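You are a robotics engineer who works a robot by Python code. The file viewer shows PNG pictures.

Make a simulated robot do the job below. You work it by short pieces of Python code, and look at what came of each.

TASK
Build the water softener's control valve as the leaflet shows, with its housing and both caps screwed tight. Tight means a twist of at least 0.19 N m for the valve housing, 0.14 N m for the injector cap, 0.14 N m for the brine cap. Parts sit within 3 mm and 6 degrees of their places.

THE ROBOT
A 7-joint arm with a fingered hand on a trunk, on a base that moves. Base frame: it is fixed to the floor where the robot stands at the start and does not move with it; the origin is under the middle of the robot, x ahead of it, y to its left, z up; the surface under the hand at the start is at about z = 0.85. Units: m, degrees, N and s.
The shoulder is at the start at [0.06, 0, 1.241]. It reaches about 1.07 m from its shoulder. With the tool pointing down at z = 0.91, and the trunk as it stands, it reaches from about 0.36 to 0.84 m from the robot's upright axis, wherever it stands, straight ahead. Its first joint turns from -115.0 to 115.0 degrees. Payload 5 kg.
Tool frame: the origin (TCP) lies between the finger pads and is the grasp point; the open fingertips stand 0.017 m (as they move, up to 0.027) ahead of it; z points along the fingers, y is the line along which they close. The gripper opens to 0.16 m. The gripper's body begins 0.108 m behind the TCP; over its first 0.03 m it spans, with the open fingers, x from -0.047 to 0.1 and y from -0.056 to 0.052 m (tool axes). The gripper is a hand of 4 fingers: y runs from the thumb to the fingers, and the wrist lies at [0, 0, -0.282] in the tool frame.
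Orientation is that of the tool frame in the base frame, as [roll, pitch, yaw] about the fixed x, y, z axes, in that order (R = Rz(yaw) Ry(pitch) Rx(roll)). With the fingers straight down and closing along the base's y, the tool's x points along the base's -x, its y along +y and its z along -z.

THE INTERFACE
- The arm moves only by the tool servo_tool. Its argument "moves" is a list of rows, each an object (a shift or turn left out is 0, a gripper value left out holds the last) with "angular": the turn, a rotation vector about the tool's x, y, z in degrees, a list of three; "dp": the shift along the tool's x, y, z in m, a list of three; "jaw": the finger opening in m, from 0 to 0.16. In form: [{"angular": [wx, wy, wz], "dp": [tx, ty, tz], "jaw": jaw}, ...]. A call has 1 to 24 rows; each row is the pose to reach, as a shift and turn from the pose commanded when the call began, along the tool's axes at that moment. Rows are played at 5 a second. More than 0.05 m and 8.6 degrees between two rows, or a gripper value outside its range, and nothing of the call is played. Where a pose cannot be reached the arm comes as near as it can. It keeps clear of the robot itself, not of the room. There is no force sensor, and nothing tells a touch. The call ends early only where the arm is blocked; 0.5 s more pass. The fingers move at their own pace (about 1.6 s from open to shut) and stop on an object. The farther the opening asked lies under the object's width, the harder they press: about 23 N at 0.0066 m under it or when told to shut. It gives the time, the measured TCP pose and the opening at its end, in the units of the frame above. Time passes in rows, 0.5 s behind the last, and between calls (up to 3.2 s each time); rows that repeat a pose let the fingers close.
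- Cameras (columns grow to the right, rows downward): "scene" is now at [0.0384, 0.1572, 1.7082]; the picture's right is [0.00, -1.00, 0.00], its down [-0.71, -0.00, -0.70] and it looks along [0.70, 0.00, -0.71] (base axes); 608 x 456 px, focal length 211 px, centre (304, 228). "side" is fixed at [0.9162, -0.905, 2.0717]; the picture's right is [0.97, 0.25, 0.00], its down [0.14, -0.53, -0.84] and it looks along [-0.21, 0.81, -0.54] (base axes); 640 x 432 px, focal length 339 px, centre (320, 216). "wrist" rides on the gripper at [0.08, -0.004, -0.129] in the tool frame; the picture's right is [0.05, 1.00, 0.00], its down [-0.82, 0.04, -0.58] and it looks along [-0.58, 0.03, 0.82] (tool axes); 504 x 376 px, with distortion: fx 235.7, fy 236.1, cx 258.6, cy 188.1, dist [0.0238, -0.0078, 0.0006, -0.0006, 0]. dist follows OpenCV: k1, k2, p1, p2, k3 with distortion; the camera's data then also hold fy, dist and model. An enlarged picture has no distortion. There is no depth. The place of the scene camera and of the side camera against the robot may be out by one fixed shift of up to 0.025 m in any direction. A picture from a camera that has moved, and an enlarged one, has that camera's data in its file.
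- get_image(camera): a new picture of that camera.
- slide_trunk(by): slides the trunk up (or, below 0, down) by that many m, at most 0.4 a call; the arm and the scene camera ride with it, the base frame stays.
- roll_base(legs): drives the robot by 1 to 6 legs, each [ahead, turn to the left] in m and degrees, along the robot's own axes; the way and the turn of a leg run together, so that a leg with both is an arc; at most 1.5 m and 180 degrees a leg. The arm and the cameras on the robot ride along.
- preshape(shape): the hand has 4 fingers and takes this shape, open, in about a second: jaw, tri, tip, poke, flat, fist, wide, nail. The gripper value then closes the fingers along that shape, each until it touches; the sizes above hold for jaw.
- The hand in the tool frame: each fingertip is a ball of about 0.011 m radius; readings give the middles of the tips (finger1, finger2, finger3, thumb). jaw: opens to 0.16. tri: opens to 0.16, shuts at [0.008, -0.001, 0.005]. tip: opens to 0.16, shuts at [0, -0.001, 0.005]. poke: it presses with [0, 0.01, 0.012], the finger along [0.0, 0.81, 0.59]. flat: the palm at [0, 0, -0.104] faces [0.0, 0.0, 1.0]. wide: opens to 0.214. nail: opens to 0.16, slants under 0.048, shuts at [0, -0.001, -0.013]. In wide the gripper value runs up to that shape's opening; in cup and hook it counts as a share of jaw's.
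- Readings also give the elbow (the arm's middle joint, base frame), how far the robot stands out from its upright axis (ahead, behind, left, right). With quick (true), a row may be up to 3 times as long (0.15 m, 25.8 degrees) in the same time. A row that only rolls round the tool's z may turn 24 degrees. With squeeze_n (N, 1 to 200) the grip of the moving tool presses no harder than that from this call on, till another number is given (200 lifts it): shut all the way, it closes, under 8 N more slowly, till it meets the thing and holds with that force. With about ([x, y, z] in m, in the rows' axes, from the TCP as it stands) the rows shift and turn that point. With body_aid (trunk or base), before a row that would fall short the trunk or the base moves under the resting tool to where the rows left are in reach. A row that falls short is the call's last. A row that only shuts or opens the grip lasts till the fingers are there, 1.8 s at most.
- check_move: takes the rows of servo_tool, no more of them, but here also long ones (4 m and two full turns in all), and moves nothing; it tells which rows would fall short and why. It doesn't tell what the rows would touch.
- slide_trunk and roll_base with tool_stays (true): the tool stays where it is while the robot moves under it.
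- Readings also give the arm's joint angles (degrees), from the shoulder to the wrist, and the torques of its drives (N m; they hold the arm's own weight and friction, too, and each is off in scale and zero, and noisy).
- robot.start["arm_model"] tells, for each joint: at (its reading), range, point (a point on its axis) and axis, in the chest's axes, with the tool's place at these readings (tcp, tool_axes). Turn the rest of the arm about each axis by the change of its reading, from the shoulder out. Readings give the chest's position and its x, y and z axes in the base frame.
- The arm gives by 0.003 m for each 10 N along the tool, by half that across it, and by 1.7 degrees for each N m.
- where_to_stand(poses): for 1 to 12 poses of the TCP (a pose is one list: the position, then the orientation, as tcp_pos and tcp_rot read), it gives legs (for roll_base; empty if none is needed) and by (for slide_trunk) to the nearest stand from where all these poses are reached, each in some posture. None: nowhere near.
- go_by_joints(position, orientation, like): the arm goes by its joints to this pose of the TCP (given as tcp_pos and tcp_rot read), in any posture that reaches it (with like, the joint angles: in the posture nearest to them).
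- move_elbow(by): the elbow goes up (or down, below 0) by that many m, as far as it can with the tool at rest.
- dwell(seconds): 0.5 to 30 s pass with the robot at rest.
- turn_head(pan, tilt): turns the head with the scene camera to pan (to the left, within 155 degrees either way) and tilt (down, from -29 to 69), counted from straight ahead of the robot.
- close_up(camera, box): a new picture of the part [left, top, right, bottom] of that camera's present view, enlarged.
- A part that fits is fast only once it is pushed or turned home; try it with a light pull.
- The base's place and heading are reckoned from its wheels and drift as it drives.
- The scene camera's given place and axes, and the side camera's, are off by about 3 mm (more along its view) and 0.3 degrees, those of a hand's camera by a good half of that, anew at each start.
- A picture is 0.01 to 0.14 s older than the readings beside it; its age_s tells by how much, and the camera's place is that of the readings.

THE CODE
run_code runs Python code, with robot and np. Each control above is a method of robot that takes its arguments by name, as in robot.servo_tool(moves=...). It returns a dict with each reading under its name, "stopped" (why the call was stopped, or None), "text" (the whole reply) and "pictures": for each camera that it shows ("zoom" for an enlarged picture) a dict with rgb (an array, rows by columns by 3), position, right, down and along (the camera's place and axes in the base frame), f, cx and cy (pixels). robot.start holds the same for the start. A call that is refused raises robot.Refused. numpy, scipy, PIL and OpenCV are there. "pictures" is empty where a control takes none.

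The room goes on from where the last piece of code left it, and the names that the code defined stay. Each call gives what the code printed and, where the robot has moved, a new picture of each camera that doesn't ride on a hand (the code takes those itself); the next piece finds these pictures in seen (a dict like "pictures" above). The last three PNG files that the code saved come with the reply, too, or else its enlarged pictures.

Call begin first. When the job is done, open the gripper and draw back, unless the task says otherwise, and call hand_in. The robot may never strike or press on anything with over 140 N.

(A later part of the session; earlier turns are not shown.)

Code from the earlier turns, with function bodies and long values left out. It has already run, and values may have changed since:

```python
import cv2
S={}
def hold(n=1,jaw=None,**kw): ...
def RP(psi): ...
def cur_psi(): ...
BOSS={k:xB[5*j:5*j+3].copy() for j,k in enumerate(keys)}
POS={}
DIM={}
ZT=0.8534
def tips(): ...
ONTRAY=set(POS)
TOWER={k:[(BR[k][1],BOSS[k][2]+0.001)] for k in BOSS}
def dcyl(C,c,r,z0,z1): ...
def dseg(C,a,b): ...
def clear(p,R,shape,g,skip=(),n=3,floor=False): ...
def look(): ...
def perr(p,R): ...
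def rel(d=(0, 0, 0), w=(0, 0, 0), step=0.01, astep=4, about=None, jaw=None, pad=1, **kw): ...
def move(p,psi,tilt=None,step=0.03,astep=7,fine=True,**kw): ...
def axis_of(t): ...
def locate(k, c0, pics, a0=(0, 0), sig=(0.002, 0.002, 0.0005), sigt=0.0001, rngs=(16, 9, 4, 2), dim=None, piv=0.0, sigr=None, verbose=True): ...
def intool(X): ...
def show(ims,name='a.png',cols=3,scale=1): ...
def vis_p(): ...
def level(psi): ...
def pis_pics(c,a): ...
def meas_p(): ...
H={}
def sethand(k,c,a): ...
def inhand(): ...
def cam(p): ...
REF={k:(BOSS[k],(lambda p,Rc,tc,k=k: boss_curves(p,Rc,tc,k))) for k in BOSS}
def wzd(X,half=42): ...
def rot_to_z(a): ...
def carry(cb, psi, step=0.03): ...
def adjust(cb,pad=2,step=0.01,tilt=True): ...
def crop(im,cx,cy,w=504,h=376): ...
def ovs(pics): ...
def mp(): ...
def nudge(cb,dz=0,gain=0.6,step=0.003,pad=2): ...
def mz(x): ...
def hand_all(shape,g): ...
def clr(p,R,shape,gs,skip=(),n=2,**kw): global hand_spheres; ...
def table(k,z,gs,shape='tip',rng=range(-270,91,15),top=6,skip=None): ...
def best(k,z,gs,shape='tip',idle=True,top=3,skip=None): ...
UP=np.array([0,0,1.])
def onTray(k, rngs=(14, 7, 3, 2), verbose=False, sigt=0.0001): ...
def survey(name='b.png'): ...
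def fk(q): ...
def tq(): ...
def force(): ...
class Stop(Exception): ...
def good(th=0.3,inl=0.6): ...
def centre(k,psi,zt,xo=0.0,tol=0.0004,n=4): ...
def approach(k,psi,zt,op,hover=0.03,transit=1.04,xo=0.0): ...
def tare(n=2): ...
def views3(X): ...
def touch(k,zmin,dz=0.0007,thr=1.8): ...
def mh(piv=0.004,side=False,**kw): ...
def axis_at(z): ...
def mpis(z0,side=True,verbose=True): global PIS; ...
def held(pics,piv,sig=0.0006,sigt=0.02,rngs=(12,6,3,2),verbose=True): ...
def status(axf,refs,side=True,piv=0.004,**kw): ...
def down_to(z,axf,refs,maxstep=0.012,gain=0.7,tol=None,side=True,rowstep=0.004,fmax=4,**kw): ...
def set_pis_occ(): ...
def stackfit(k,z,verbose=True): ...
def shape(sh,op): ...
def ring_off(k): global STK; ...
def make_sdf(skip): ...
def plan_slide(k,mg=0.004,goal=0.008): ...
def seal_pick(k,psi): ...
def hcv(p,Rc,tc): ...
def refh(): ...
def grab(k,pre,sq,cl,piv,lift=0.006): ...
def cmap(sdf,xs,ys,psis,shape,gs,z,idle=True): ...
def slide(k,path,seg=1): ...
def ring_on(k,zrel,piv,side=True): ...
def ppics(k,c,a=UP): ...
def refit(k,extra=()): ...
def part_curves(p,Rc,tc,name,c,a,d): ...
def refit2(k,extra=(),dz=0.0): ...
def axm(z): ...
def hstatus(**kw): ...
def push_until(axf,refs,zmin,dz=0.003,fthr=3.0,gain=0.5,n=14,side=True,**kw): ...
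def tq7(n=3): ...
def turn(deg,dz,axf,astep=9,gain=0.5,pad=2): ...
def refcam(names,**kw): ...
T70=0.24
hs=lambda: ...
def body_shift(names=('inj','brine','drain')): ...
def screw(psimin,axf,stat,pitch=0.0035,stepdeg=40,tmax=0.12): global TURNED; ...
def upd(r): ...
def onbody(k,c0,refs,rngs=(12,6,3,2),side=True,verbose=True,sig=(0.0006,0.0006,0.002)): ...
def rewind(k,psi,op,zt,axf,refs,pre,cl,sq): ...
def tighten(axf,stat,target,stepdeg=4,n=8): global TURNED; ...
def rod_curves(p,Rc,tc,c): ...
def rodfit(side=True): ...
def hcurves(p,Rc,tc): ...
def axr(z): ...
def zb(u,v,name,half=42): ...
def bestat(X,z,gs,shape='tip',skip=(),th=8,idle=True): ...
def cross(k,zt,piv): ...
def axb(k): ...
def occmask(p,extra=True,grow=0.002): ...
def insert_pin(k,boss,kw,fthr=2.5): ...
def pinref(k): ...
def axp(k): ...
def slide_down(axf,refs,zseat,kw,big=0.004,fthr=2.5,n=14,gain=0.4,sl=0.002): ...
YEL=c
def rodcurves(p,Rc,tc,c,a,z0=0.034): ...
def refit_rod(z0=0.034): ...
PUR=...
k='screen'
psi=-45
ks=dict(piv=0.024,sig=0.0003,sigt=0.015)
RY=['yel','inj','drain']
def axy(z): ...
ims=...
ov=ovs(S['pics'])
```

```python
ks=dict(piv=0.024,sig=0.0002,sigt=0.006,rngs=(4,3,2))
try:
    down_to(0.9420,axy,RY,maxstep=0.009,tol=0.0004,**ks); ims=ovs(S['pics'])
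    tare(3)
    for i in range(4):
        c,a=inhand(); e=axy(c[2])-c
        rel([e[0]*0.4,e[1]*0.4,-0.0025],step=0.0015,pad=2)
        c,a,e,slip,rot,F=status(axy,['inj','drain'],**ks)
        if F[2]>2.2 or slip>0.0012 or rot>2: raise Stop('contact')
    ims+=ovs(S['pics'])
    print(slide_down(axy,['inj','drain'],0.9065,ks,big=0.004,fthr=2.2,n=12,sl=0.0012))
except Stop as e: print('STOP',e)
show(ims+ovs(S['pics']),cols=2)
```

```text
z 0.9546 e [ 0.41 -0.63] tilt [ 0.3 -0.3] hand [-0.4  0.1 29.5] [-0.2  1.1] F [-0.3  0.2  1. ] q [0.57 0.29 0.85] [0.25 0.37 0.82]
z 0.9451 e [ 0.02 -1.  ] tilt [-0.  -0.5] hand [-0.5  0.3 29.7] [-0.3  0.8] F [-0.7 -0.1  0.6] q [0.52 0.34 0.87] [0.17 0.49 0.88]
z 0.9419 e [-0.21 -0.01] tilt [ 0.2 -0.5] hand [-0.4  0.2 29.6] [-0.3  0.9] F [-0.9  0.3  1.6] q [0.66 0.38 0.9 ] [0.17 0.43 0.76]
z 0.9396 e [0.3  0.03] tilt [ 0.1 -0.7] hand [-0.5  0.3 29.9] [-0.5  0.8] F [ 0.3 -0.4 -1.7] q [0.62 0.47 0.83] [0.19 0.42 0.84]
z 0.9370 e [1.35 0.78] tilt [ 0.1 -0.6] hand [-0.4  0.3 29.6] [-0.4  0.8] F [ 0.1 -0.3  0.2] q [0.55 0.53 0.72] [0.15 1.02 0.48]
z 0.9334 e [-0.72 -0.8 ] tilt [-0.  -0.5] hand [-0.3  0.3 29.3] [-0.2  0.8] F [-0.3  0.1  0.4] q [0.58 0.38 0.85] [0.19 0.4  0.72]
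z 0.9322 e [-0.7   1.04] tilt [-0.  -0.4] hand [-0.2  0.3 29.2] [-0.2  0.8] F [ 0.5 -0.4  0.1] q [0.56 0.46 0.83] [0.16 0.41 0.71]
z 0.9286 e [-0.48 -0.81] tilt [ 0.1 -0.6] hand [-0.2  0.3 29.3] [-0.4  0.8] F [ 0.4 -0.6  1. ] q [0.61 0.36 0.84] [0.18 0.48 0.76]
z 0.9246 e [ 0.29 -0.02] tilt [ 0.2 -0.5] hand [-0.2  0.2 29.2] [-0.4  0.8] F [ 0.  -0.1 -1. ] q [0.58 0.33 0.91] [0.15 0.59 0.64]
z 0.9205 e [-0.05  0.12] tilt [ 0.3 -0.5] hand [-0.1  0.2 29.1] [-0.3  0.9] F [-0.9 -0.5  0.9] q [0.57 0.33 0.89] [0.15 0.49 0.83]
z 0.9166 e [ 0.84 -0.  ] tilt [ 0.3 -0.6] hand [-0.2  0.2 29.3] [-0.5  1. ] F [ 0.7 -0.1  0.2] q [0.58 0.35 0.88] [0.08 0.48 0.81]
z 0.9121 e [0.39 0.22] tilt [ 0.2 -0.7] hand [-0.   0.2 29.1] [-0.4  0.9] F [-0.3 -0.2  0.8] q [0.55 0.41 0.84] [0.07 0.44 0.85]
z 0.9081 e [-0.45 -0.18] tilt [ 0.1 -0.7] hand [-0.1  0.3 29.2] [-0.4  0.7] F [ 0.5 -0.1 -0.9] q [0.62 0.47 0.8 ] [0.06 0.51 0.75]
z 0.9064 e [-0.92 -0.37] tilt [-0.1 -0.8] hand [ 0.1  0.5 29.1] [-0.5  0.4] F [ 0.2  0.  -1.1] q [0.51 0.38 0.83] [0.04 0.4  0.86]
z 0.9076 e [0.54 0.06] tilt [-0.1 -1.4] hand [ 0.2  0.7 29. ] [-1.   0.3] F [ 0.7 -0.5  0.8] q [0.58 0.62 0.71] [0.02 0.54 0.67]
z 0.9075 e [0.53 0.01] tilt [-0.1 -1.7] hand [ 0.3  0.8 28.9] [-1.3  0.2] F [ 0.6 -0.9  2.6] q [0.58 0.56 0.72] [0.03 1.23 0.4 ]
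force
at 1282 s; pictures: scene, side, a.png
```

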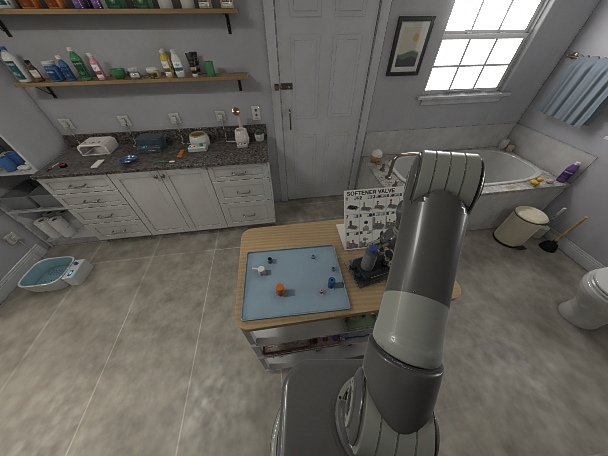

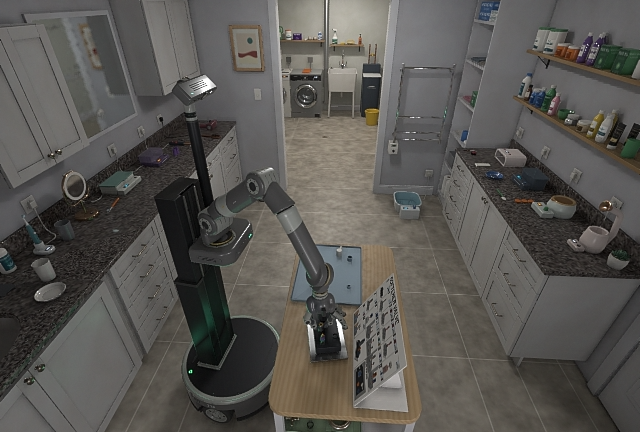

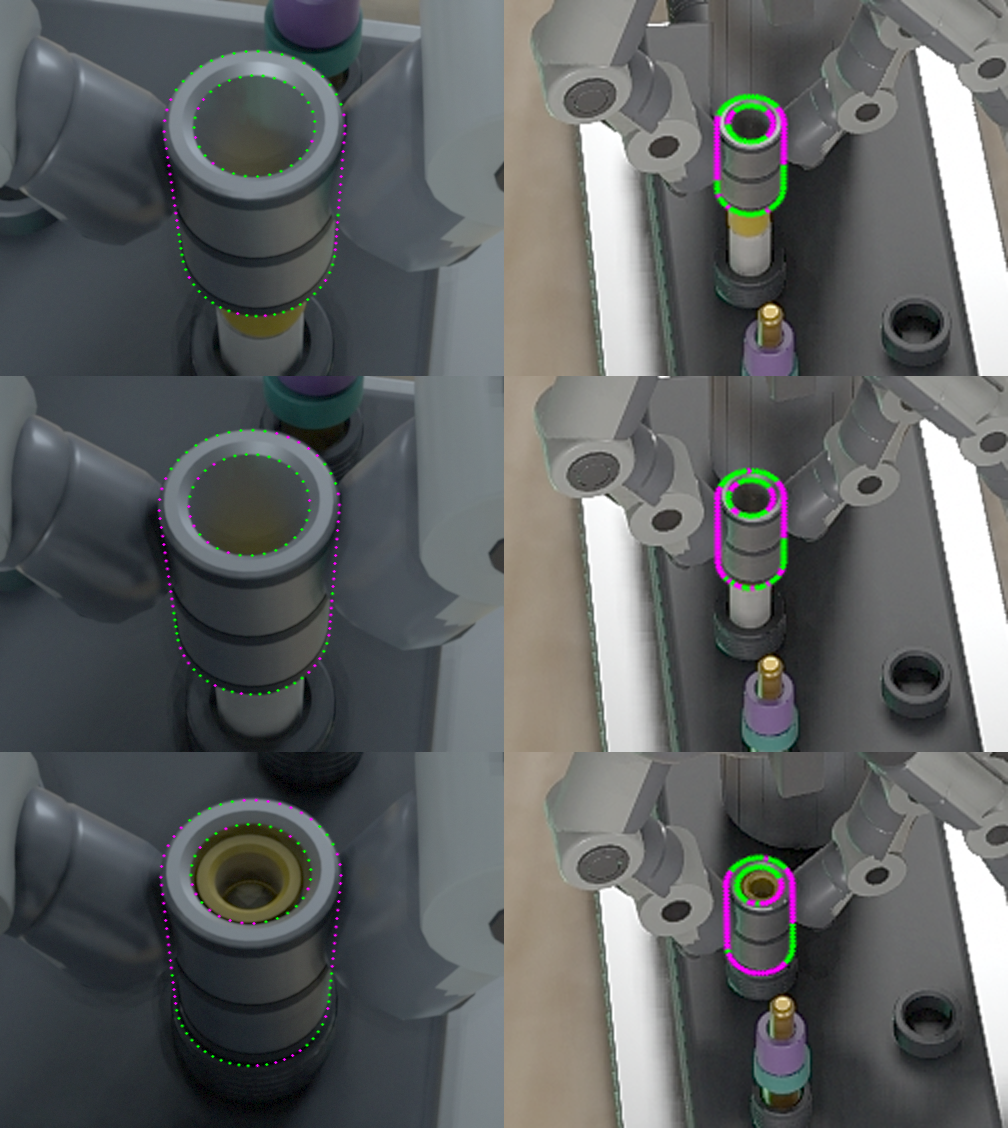

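```python
rel([0,0,0.0008],pad=1)
hold(4,jaw=0.034,squeeze_n=200); H.clear(); look(); print(tips(),np.round(force(),1))
rel([0,0,0.035],step=0.006,pad=2)
c,a=onbody('screen',np.r_[BOSS['inj'][:2],0.9065],['drain','rod'],rngs=(6,4,2)); SCR=c; ims=ovs(S['pics'])
TOWER['inj']=[(0.0123,0.9065),(0.0115,0.9402)]
rel([0,0,0.105],step=0.015,pad=1)
for sh in ('tip','jaw'):
    for z in (0.942,0.945):
        bestat(BOSS['brine'],z,(0.024,0.040),sh,skip=('brine',),th=4,idle=(sh=='tip'))
    best('bluecap',ZT+0.048,(0.024,0.040),sh,idle=(sh=='tip'),top=2)
show(ims,cols=2)
```

```text
gap 0.0334 f2 [-0.0001  0.0277  0.0053] th [ 0.0001 -0.029   0.0044] idle [0.1208 0.1244] [ 0.4 -0.1 -0.8]
screen c [ 0.6869 -0.0275  0.9074] tilt [ 0.14 -1.65] dr -0.06 q [0.78 0.48 0.76] sd [0.07 0.08 0.15] [0.13 0.15]
('brine',) tip z 0.942 -300..-185 (best -275: 30 Tinj/f20) | -135..-25 (best -40: 27 Tdrain/f20) | 45..55 (best 55: 11 Tinj/f20)
('brine',) tip z 0.945 -300..-180 (best -265: 33 body/f20) | -135..-25 (best -40: 28 Tinj/f20) | 45..55 (best 55: 12 Tinj/f20)
bluecap tip idle-in -260: 28 rim/f3in | -220: 28 rim/f3in | -200: 25 rim/f3in | -160: 14 body/f10 | -105: 24 pink/th0 | -95: 24 rim/f3in | -50: 41 rim/th0
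('brine',) jaw z 0.942 -265..-185 (best -230: 26 Tinj/f30) | -135..-55 (best -100: 24 Tdrain/f10)
('brine',) jaw z 0.945 -265..-180 (best -225: 29 Tdrain/th0) | -135..-55 (best -100: 26 Tinj/th0)
bluecap jaw idle-out -190: 28 rim/f10 | -75: 34 rim/f30 | 20: 19 pink/f10 | 50: 19 pink/f20
at 1288 s; pictures: scene, side, a.png
```

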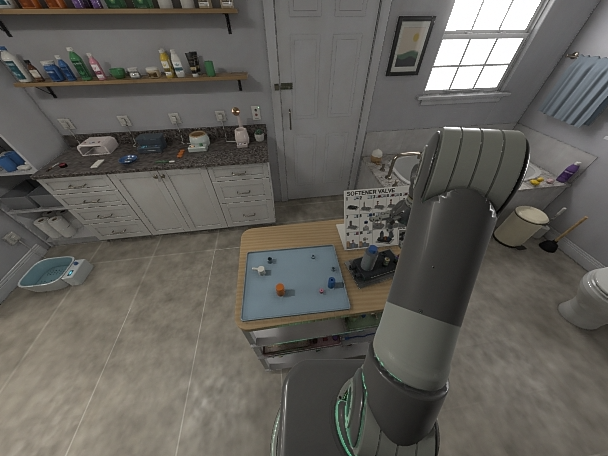

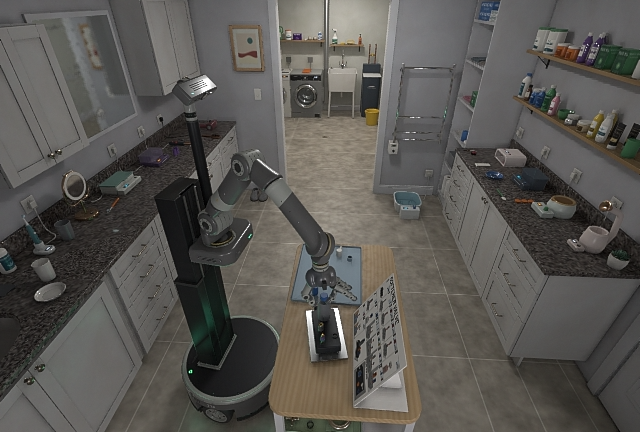

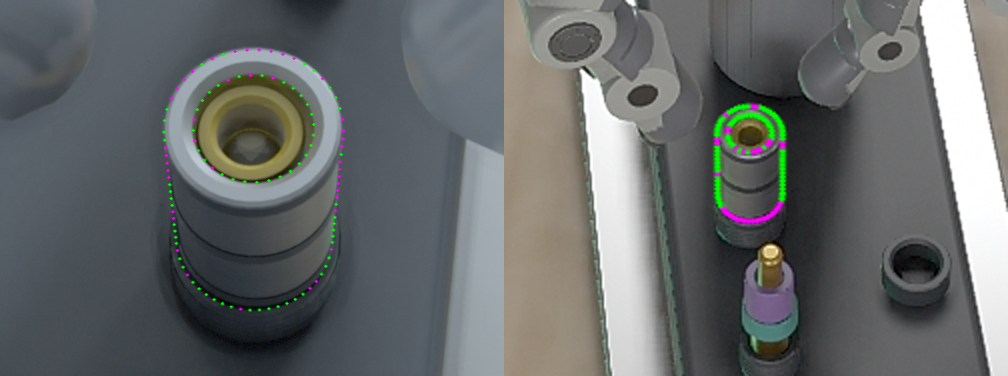

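```python
k='bluecap'; psi=-50
try:
    c,a,pics=approach(k,psi,0.0470,0.042,hover=0.035,transit=1.07)
except Stop as e: print('STOP',e)
show(ovs(S['pics'])+[S['w']['rgb']],cols=2)
```

```text
at [0.599  0.217  1.0706] err [-2.7 -1.5 -0.6] [0.09 0.18 0.  ] q [-5.7, 15.6, -2.9, 119.3, -12.9, 52.3, -49.6]
high [ 1.6 -0.4 -0.2] [0.88 0.34 0.97]
at [0.5944 0.2145 0.935 ] err [2.  0.9 0.4] [-0.01  0.12 -0.03] q [-5.2, 31.2, -2.9, 122.5, -4.5, 30.3, -46.0]
hover [0.8 0.9 0.1] [0.81 0.49 0.94]
 e [-0.38 -2.56 -5.94] lev [ 0.23 -0.39 -0.03] q [0.88 0.31 0.98] F [-0.2  0.3 -0.5]
 e [ 0.43  0.42 -0.64] lev [ 0.16 -0.46 -0.02] q [0.93 0.25 0.93] F [ 0.3 -0.3 -1.2]
 e [0.42 0.2  0.26] lev [ 0.17 -0.35 -0.02] q [0.84 0.23 0.93] F [ 0.3 -0.3 -0.1]
 e [ 0.1   0.32 -0.09] lev [ 0.13 -0.45 -0.  ] q [0.8  0.19 0.91] F [ 0.  -0.6 -1.1]
at 1298 s; pictures: scene, side, a.png
```

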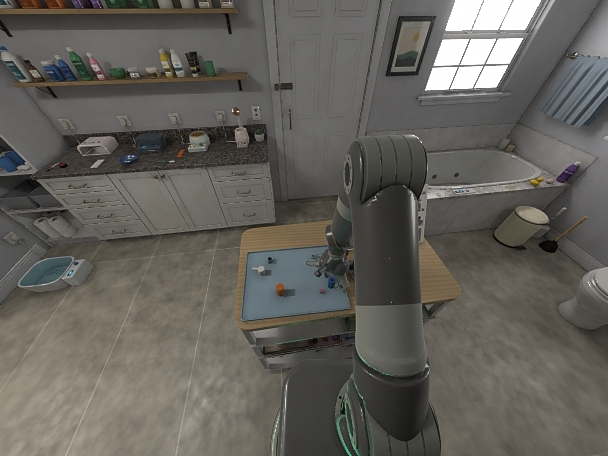

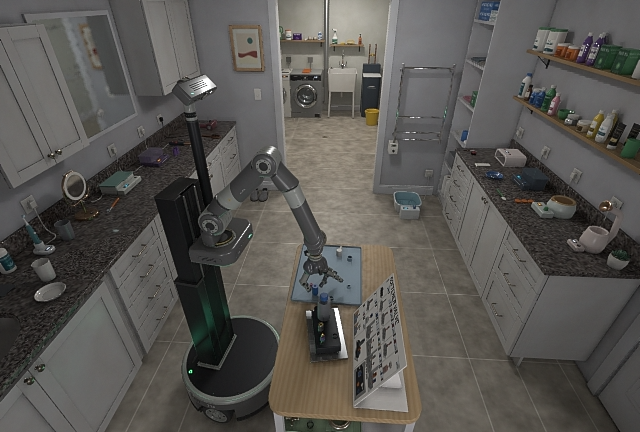

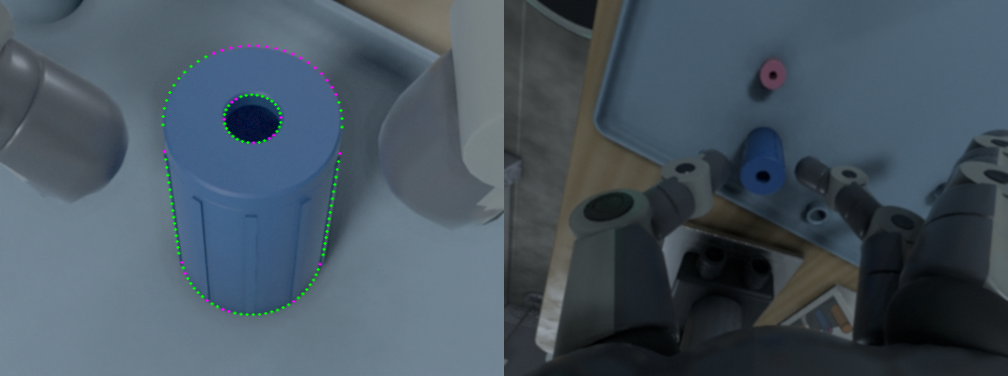

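```python
kc=dict(piv=0.042,sig=0.0003,sigt=0.012,rngs=(8,4,2))
REF['pur']=(PUR+[0,0,0.004],lambda p,Rc,tc: part_curves(p,Rc,tc,'pur',np.r_[PUR[:2],0.9240],UP,np.array(DIM['pur']))[:-1],0.013)
REF['screen']=(np.r_[SCR[:2],0.930],lambda p,Rc,tc: [cv for i,cv in enumerate(part_curves(p,Rc,tc,'screen',np.r_[0.6867,-0.0278,0.9067],UP,np.array(DIM['screen']))) if i!=1],0.016)
RC=['rod','pur','drain','screen']
def axc(z):   # between the boss's axis and the rod's
    return np.r_[(BOSS['brine'][:2]+axp('brass')(0.93)[:2])/2,z]
try:
    hold(2,jaw=0.036)
    grab('bluecap',0.032,8,0.012,0.042,lift=0.005); ims=S['g_ims']
    rel([0,0,0.003],pad=8); c,a=mh(0.042,sig=0.0004,sigt=0.03,rngs=(8,4,2)); good(0.2,0.6); ims+=ovs(S['pics'])
    if np.degrees(np.linalg.norm(H['a'][:2]))>6: raise Stop('tilt')
    ONTRAY.discard('bluecap')
    rel([0,0,0.06],step=0.012,pad=0)
    move(np.r_[S['p'][:2],1.105],psi,fine=False)
    carry(np.r_[BOSS['brine'][:2],1.055],-62)
    c,a=mh(0.042,sig=0.0004,sigt=0.04); good(0.15,0.55)
    carry(np.r_[BOSS['brine'][:2],0.972],-62,step=0.015)
    tare(2)
    c,a,e,slip,rot,F=status(axc,RC,**kc)
except Stop as e: print('STOP',e)
show(ims[2:]+ovs(S['pics'])+S['ovr'],cols=3)
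```

```text
closed gap 0.0231 f2 [-0.0005  0.0214  0.0066] th [-0.0002 -0.0242  0.0039] idle [0.094  0.0943] [ 0.5 -0.6 -2.2]
  on tray: hand [-0.3 -0.2 47.3] [-0.   0.5] [0.76 0.25 0.98]
bluecap c [0.5949 0.2149 0.8573] tilt [1.03 0.25] dr -0.02 q [0.73 0.2  0.99] sd [0.16 0.17 0.37] [0.13 0.13]
   hand c [-0.27 -0.22 47.56] a [-0.24  0.54] gap 0.0231 f2 [-0.0005  0.0214  0.0066] th [-0.0002 -0.0242  0.0039] idle [0.094  0.0943]
bluecap c [0.5971 0.2154 0.8606] tilt [1.05 0.31] dr -0.02 q [0.76 0.16 0.97] sd [0.12 0.13 0.27] [0.12 0.12]
   hand c [-0.28 -0.21 47.61] a [-0.25  0.54] gap 0.0231 f2 [-0.0005  0.0214  0.0066] th [-0.0002 -0.0242  0.0039] idle [0.094  0.0938]
at [0.5952 0.2171 1.1048] err [ 1.1 -3.3  0.2] [ 0.07 -0.02 -0.04] q [-6.0, 12.2, -3.4, 118.1, -14.7, 58.2, -51.5]
at [ 0.7068 -0.0831  1.1034] err [ 0.4  1.5 -0.8] [-0.23  0.3  -0.02] q [18.5, 34.4, -12.8, 85.0, -10.8, 71.5, -79.3]
bluecap c [ 0.7075 -0.0833  1.0557] tilt [-0.09 -0.32] dr -0.03 q [0.74 0.19 0.95] sd [0.1  0.15 0.27] [0.11 0.13]
   hand c [-0.33 -0.26 47.77] a [-0.43  0.68] gap 0.0230 f2 [-0.0005  0.0214  0.0066] th [-0.0002 -0.0242  0.0039] idle [0.094  0.0938]
at [ 0.7084 -0.0811  1.0189] err [-1.4 -0.4  0.9] [ 0.06  0.11 -0.02] q [19.0, 40.3, -11.4, 88.4, -6.4, 60.1, -75.9]
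z 0.9714 e [-1.01 -0.23] tilt [-0.2  0.1] hand [-0.1 -0.3 47.3] [-0.4  0.6] F [-0.1 -0.1 -0.1] q [0.7  0.55 0.74] [0.6  0.31 0.89]
at 1313 s; pictures: scene, side, a.png
```

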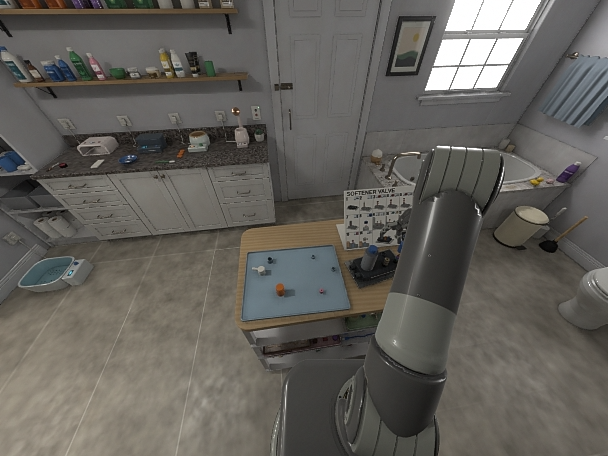

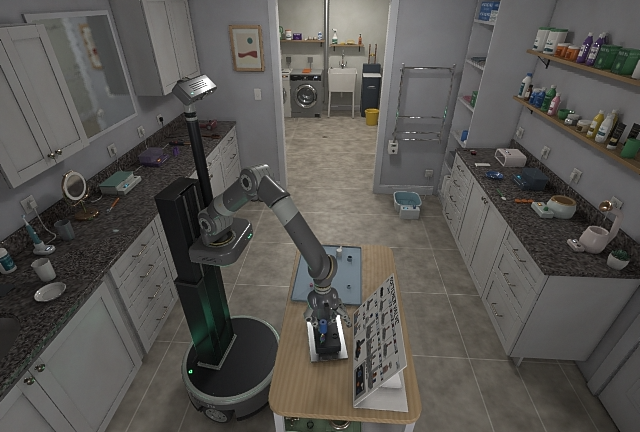

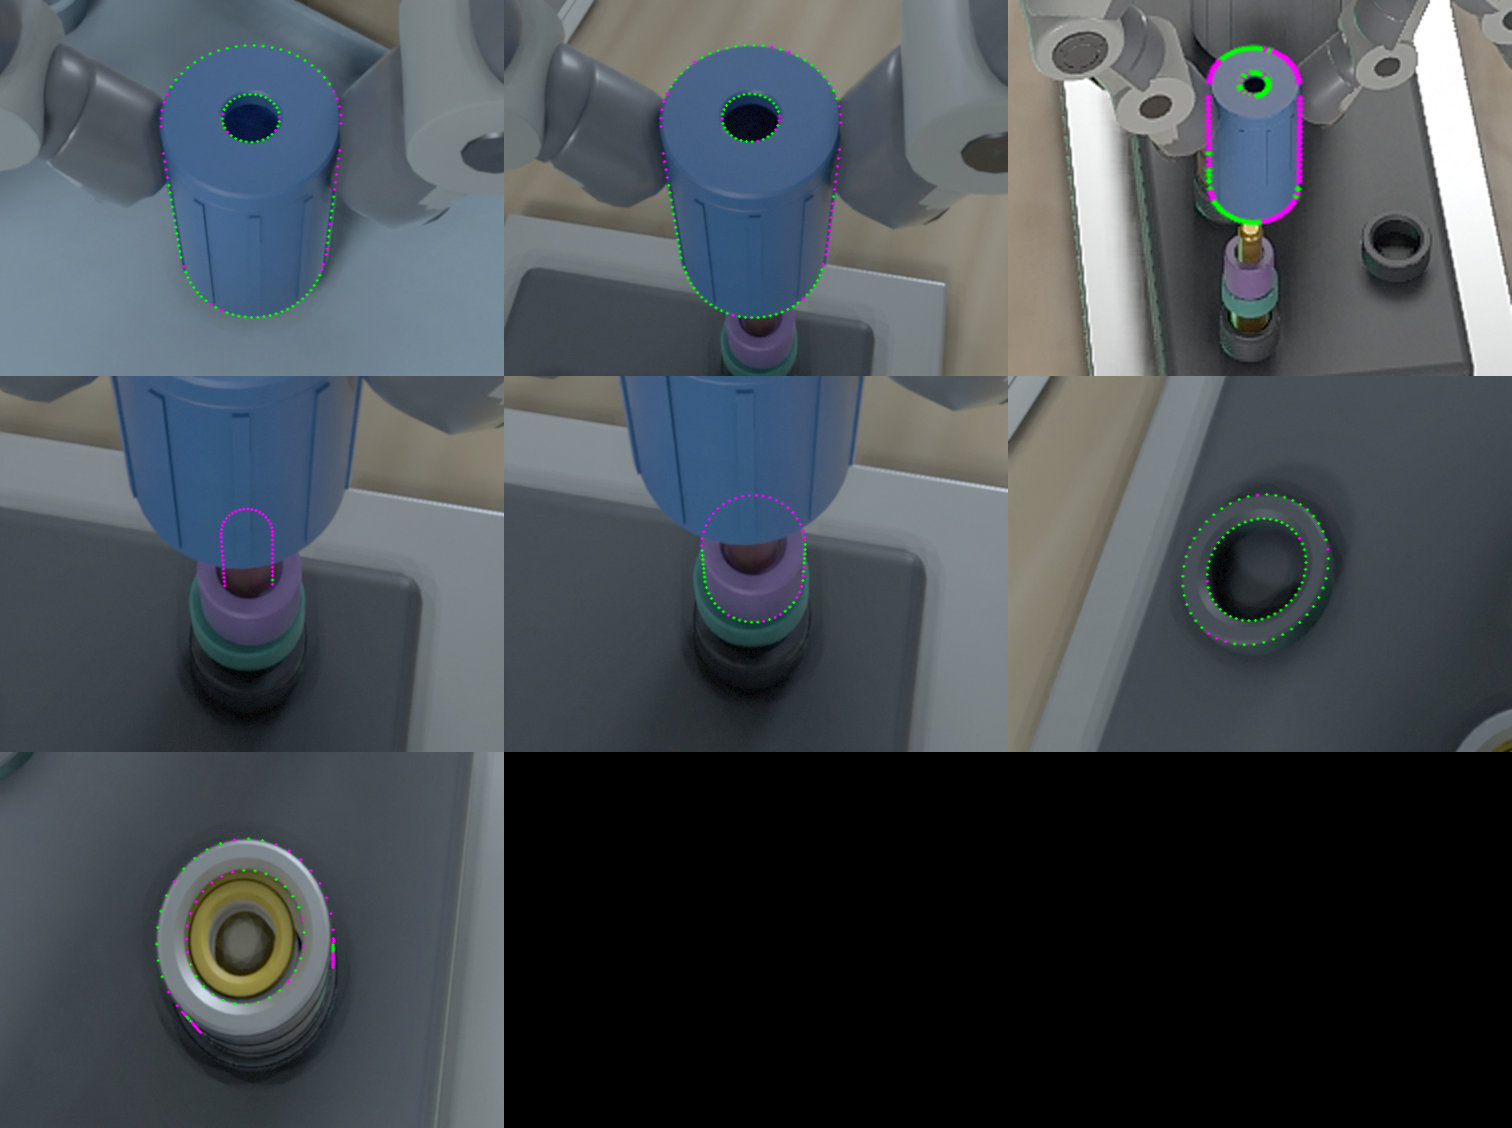

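```python
kc=dict(piv=0.042,sig=0.0002,sigt=0.008,rngs=(6,4,2)); RC=['drain','screen']; ims=[]
try:
    down_to(0.9415,axc,RC,maxstep=0.012,tol=0.0008,**kc)
    down_to(0.9275,axc,RC,maxstep=0.007,tol=0.0004,**kc); ims+=ovs(S['pics'])
    tare(3)
    for i in range(7):
        c,a=inhand(); e=axc(c[2])-c; d=min(0.003,c[2]-0.9090)
        if d<0.0008: break
        rel([e[0]*0.5,e[1]*0.5,-d],step=0.0015,pad=2)
        c,a,e,slip,rot,F=status(axc,RC,**kc)
        if F[2]>2.5 or slip>0.0012 or rot>2: raise Stop('contact')
    ims+=ovs(S['pics'])
    print(slide_down(axb('brine'),RC,0.9030,kc,big=0.002,fthr=2.5,n=10,sl=0.0012))
except Stop as e: print('STOP',e)
show(ims+ovs(S['pics']),cols=2)
```

```text
z 0.9596 e [-0.95 -0.15] tilt [-0.   0.3] hand [-0.1 -0.3 47.4] [-0.4  0.6] F [ 0.5  0.2 -0.2] q [0.68 0.33 0.76] [0.79 0.21 0.89]
z 0.9479 e [-0.49  0.36] tilt [-0.   0.2] hand [-0.1 -0.3 47.4] [-0.3  0.7] F [ 0.9 -0.1  0.5] q [0.68 0.37 0.78] [0.84 0.28 0.86]
z 0.9413 e [0.54 0.35] tilt [0.  0.1] hand [ 0.  -0.3 47.3] [-0.4  0.7] F [ 0.4  0.4 -0. ] q [0.68 0.42 0.83] [0.76 0.26 0.87]
z 0.9342 e [0.11 0.61] tilt [0.1 0.2] hand [ 0.1 -0.4 47.2] [-0.4  0.8] F [ 0.5  0.1 -0.4] q [0.67 0.39 0.77] [0.84 0.26 0.86]
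z 0.9285 e [1.11 0.14] tilt [ 0.1 -0.1] hand [ 0.3 -0.4 47.2] [-0.7  0.8] F [0.3 0.  0.2] q [0.68 0.46 0.8 ] [0.67 0.23 0.93]
z 0.9275 e [ 0.06 -0.77] tilt [ 0.1 -0. ] hand [ 0.2 -0.4 47.2] [-0.6  0.8] F [0.3 0.3 1. ] q [0.64 0.4  0.8 ] [0.74 0.29 0.88]
z 0.9271 e [-0.14  0.25] tilt [0.1 0. ] hand [ 0.3 -0.4 47.2] [-0.6  0.8] F [ 1.3  0.1 -0.8] q [0.65 0.4  0.84] [0.83 0.25 0.86]
z 0.9238 e [-0.2  -1.18] tilt [0.1 0.1] hand [ 0.3 -0.4 47.1] [-0.6  0.8] F [-1.   0.1  0.8] q [0.66 0.39 0.85] [0.82 0.28 0.89]
z 0.9194 e [-1.19  0.5 ] tilt [ 0.3 -0.2] hand [ 0.5 -0.4 47. ] [-0.8  0.7] F [-1.2 -0.   0.4] q [0.62 0.49 0.78] [0.62 0.44 0.77]
z 0.9176 e [ 0.02 -0.46] tilt [0.2 0.1] hand [ 0.2 -0.4 47.2] [-0.6  0.8] F [-0.1  0.1  0.1] q [0.65 0.37 0.8 ] [0.71 0.33 0.87]
z 0.9138 e [0.95 0.72] tilt [ 0.1 -0.1] hand [ 0.2 -0.4 47.3] [-0.7  0.7] F [-0.9 -0.1  0.3] q [0.56 0.42 0.86] [0.43 0.88 0.55]
z 0.9114 e [-0.83  0.14] tilt [0.1 0.1] hand [ 0.2 -0.4 47.1] [-0.5  0.8] F [-0.6 -0.2  0.7] q [0.61 0.46 0.85] [0.74 0.3  0.9 ]
z 0.9087 e [-0.12  0.24] tilt [-0.   0.2] hand [ 0.2 -0.3 47. ] [-0.4  0.7] F [-0.5  0.3 -0.4] q [0.63 0.45 0.83] [0.79 0.3  0.85]
z 0.9077 e [-0.03 -0.87] tilt [0.  0.1] hand [ 0.3 -0.3 47. ] [-0.6  0.7] F [ 0.1 -0.1 -0.1] q [0.71 0.44 0.8 ] [0.78 0.32 0.85]
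z 0.9056 e [-0.15  0.18] tilt [ 0.1 -0. ] hand [ 0.3 -0.3 47.1] [-0.6  0.7] F [-0.4  0.5 -0.6] q [0.65 0.43 0.85] [0.79 0.32 0.84]
z 0.9045 e [-0.14  0.18] tilt [ 0.2 -0.3] hand [ 0.5 -0.3 47.2] [-0.8  0.6] F [-0.5  0.2  0.3] q [0.66 0.48 0.8 ] [0.78 0.34 0.88]
z 0.9024 e [ 0.47 -0.5 ] tilt [-0.1 -0.1] hand [ 0.2 -0.3 47.2] [-0.6  0.6] F [-1.   0.6  1.2] q [0.71 0.52 0.78] [0.77 0.29 0.87]
z 0.9011 e [ 0.31 -0.58] tilt [ 0.2 -0.5] hand [ 0.7 -0.4 47.2] [-1.   0.5] F [-1.5 -0.5 -0.9] q [0.66 0.41 0.8 ] [0.78 0.35 0.85]
z 0.9011 e [ 0.34 -0.6 ] tilt [ 0.2 -0.6] hand [ 0.8 -0.4 47. ] [-1.   0.5] F [-1.1 -0.4  0.7] q [0.65 0.41 0.82] [0.78 0.35 0.86]
z 0.9009 e [ 0.23 -0.44] tilt [ 0.2 -0.5] hand [ 0.8 -0.6 46.8] [-1.1  0.6] F [-3.5  0.4  4.4] q [0.68 0.5  0.76] [0.78 0.31 0.87]
force
at 1332 s; pictures: scene, side, a.png
```

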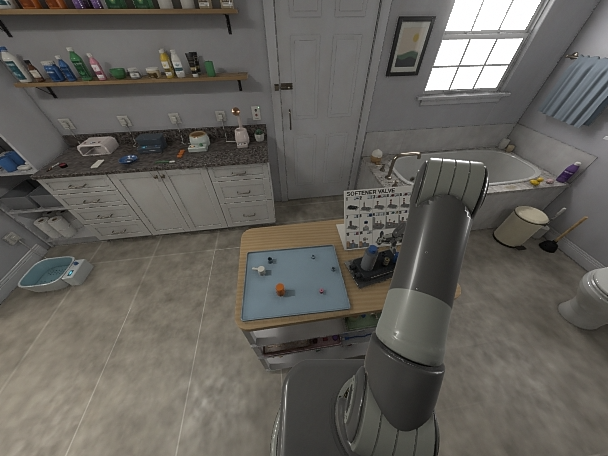

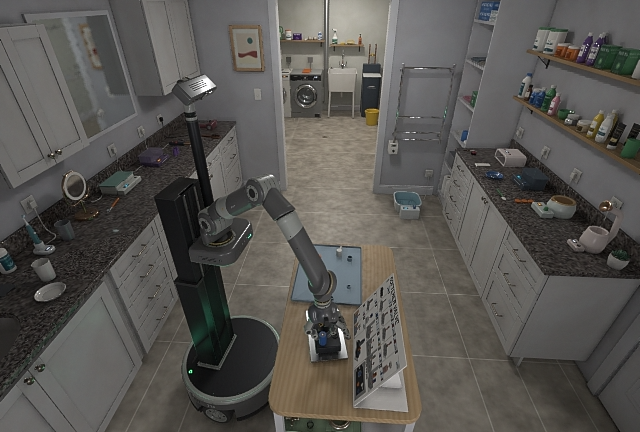

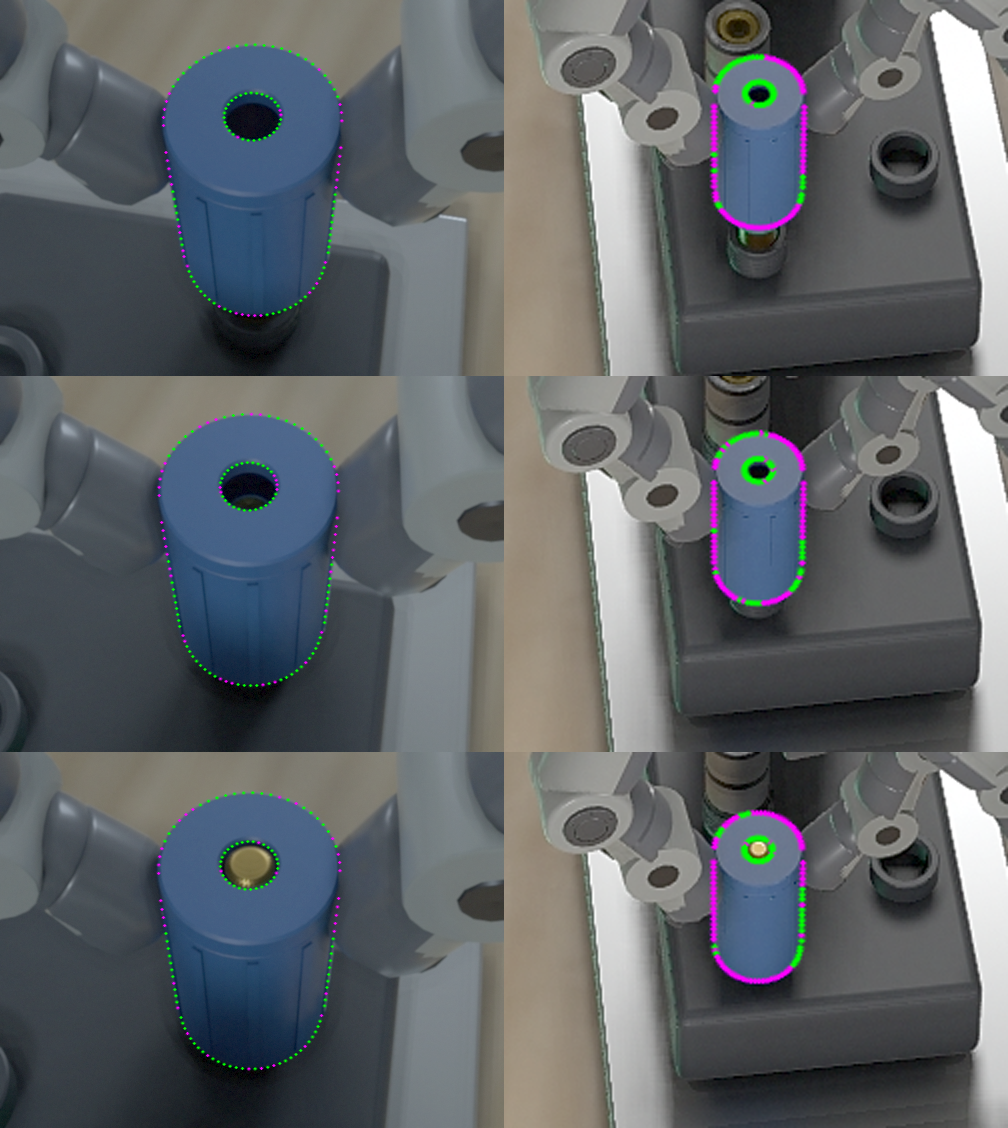

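```python
CAPXY=np.array([0.7074,-0.0816])
def axcap(z): return np.r_[CAPXY,z]
rel([-0.0005,0,0.0003],pad=2)
hold(2,jaw=0.012,squeeze_n=12)
stat=lambda: status(axcap,RC,**kc)
stat(); TURNED=0; S['psi']=cur_psi(); print('t7',tq7(8),T70)
print(screw(-124,axcap,stat,pitch=0.003,stepdeg=21,tmax=0.12))
show(ovs(S['pics'])+[S['w']['rgb']],cols=3)
```

```text
z 0.9010 e [ 0.06 -0.3 ] tilt [ 0.2 -0.6] hand [ 0.9 -0.5 46.5] [-1.1  0.5] F [-2.  -0.1  4.9] q [0.63 0.39 0.81] [0.77 0.33 0.87]
t7 0.24125000000000002 0.24
psi -83 tot 21 t7 0.053 q7 -57  z 0.9011 e [-0.03 -0.43] tilt [ 0.  -0.6] hand [ 0.9 -0.6 46.4] [-1.1  0.6] F [-0.1  0.6  4.4] q [0.64 0.35 0.87] [0.77 0.36 0.85]
psi -104 tot 42 t7 0.023 q7 -40  z 0.9003 e [-0.54 -0.25] tilt [-0.1 -0.7] hand [ 1.1 -0.6 46.3] [-1.2  0.7] F [-0.8  2.1  3.5] q [0.64 0.5  0.73] [0.71 0.37 0.86]
psi -124 tot 62 t7 0.030 q7 -23  z 0.9005 e [-0.42 -0.4 ] tilt [-0.3 -0.6] hand [ 0.8 -0.7 46.3] [-1.2  0.8] F [-0.   1.1  3.1] q [0.49 0.35 0.81] [0.74 0.45 0.85]
end
at 1341 s; pictures: scene, side, a.png
```

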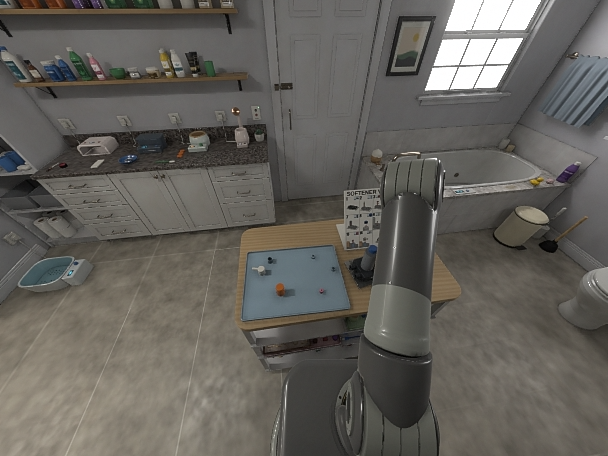

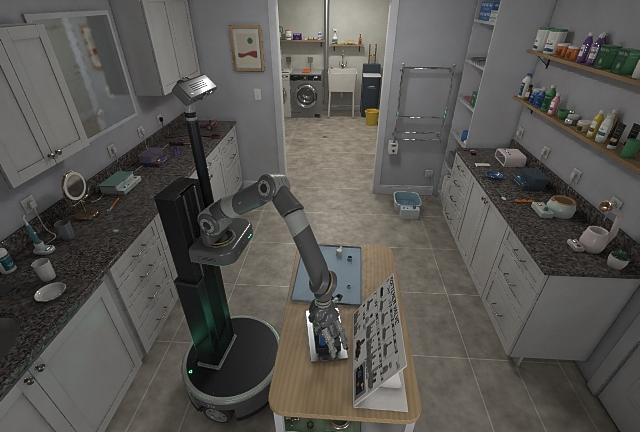

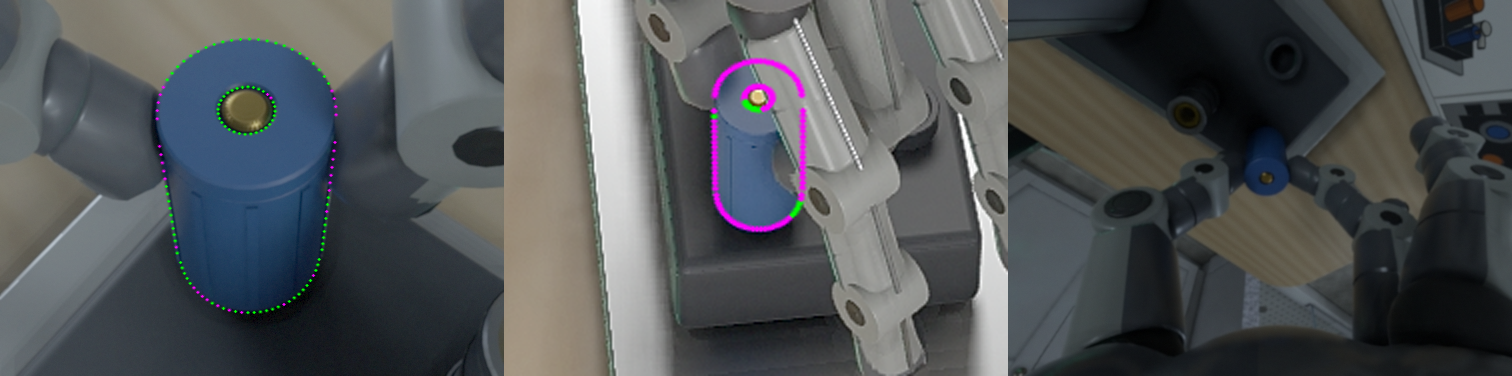

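```python
print([(ps,clr(np.r_[CAPXY,0.9415],RP(ps),'tip',(0.020,0.040),skip=('brine',),n=1)[0]) for ps in range(-125,-30,15)])
def stroke(k,p0,p1,op,pre,cl,zt,axf,refs,stat,sq=12,tmax=0.11,stepdeg=30,pitch=0.003):
    rewind(k,p0,op,zt,axf,refs,pre,cl,sq)
    rel([0,0,-0.0005],pad=1); S['psi']=cur_psi()
    return screw(p1,axf,stat,pitch=pitch,stepdeg=stepdeg,tmax=tmax)
ims=[]
try:
    for i in range(3):
        r_=stroke('bluecap',-36,-124,0.040,0.033,0.012,0.047,axcap,RC,stat); print(r_); ims+=ovs(S['pics'])[:1]
        if r_!='end': break
except Stop as e: print('STOP',e)
show(ims,cols=3)
```

```text
[(-125, (10, 'Tinj', 'th0')), (-110, (19, 'Tinj', 'th0')), (-95, (17, 'leaf', 'f10')), (-80, (20, 'leaf', 'f10')), (-65, (17, 'leaf', 'f30')), (-50, (22, 'leaf', 'f30')), (-35, (25, 'Tinj', 'f20'))]
  z 0.9013 [ 0.7067 -0.0816] tilt [ 0.37 -0.58] e [-0.3  0.7 -0.5] [-0.16  0.38  0.15]
  z 0.9011 [ 0.7068 -0.0815] tilt [ 0.36 -0.47] e [-0.3  0.1 -0.2] [-0.09  0.43  0.4 ]
gap 0.0220 f2 [0.     0.0206 0.0059] th [-0.0006 -0.0252  0.0039] idle [0.0952 0.0953] [24.1, 46.4, -4.3, 88.6, -8.9, 52.2, -96.0]
psi -66 tot 92 t7 0.015 q7 -71  z 0.9010 e [ 0.21 -0.3 ] tilt [ 0.1 -0.6] hand [ 0.3 -0.1 46.4] [-1. -0.] F [ 3.  -0.   1.4] q [0.64 0.51 0.85] [0.75 0.48 0.83]
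psi -96 tot 122 t7 0.015 q7 -46  z 0.9002 e [-0.33 -0.4 ] tilt [-0.3 -0.8] hand [ 0.7 -0.2 46.4] [-1.  0.] F [ 4.9  1.3 -0.2] q [0.6  0.52 0.71] [0.77 0.39 0.85]
psi -124 tot 150 t7 0.030 q7 -24  z 0.8999 e [-0.43 -0.22] tilt [-0.4 -0.7] hand [ 0.5 -0.4 46.6] [-0.9  0.3] F [1.9 1.8 0.4] q [0.48 0.52 0.62] [0.71 0.46 0.78]
end
  z 0.9015 [ 0.7081 -0.0816] tilt [ 0.08 -0.11] e [0.7 1.2 2.8] [-0.17  0.15 -0.51]
  z 0.8998 [ 0.7071 -0.0817] tilt [ 0.51 -0.45] e [ 0.6 -0.7 -1.4] [0.34 0.21 0.12]
  z 0.8994 [ 0.7062 -0.0821] tilt [ 0.42 -0.25] e [ 0.7 -1.2 -0.4] [ 0.43  0.23 -0.01]
gap 0.0254 f2 [0.0004 0.021  0.0053] th [ 0.0004 -0.0254  0.0045] idle [0.1021 0.0958] [24.3, 46.4, -3.7, 88.8, -10.3, 51.9, -94.9]
psi -66 tot 180 t7 0.020 q7 -71  z 0.8993 e [-0.05  0.11] tilt [ 0.5 -0.6] hand [-0.6 -0.3 47.2] [-0.8 -0.2] F [-3.4  2.1  0.4] q [0.61 0.47 0.66] [0.76 0.35 0.92]
psi -96 tot 210 t7 0.042 q7 -46  z 0.8995 e [0.87 1.41] tilt [-0.1 -0.6] hand [-0.8 -0.3 46.9] [-0.8 -0.4] F [-3.  -0.   0.3] q [0.54 0.43 0.73] [0.3  0.61 0.64]
psi -124 tot 237 t7 0.040 q7 -23  z 0.8988 e [-0.12 -0.09] tilt [-0.1 -0.5] hand [-0.9 -0.4 46.8] [-0.9 -0.2] F [-2.5  0.1  1.8] q [0.52 0.38 0.8 ] [0.77 0.38 0.79]
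end
  z 0.9003 [ 0.7068 -0.0814] tilt [ 0.34 -0.34] e [-2.7 -0.1  0.6] [0.52 0.06 0.13]
  z 0.9010 [ 0.7063 -0.0817] tilt [ 0.67 -0.59] e [-0.8  0.2 -0.1] [-0.11 -0.07  0.07]
  z 0.8996 [ 0.706  -0.0817] tilt [ 0.52 -0.58] e [-0.3 -0.  -0.2] [-0.11 -0.03  0.12]
gap 0.0249 f2 [0.     0.021  0.0067] th [ 0.     -0.0251  0.0043] idle [0.1083 0.107 ] [24.4, 46.7, -3.8, 88.3, -9.9, 52.6, -95.7]
psi -66 tot 267 t7 0.010 q7 -71  z 0.8999 e [ 0.1  -0.52] tilt [-1.5 -0.4] hand [ 0.6  0.  45.7] [ 0.4 -1.2] F [ 0.4  1.8 -1.1] q [0.42 0.73 0.6 ] [0.74 0.31 0.86]
psi -96 tot 297 t7 0.020 q7 -47  z 0.9001 e [-0.41 -0.48] tilt [-0.4 -0.1] hand [ 0.8  0.3 45.7] [ 0.2 -0.4] F [ 1.4  4.  -0.4] q [0.53 0.4  0.81] [0.75 0.38 0.86]
psi -124 tot 325 t7 -0.003 q7 -24  z 0.8995 e [-0.65 -0.24] tilt [-0.3 -0.1] hand [ 0.8  0.  45.8] [0.1 0.2] F [ 3.1  4.3 -0.8] q [0.34 0.55 0.66] [0.69 0.49 0.8 ]
end
at 1391 s; pictures: scene, side, a.png
```

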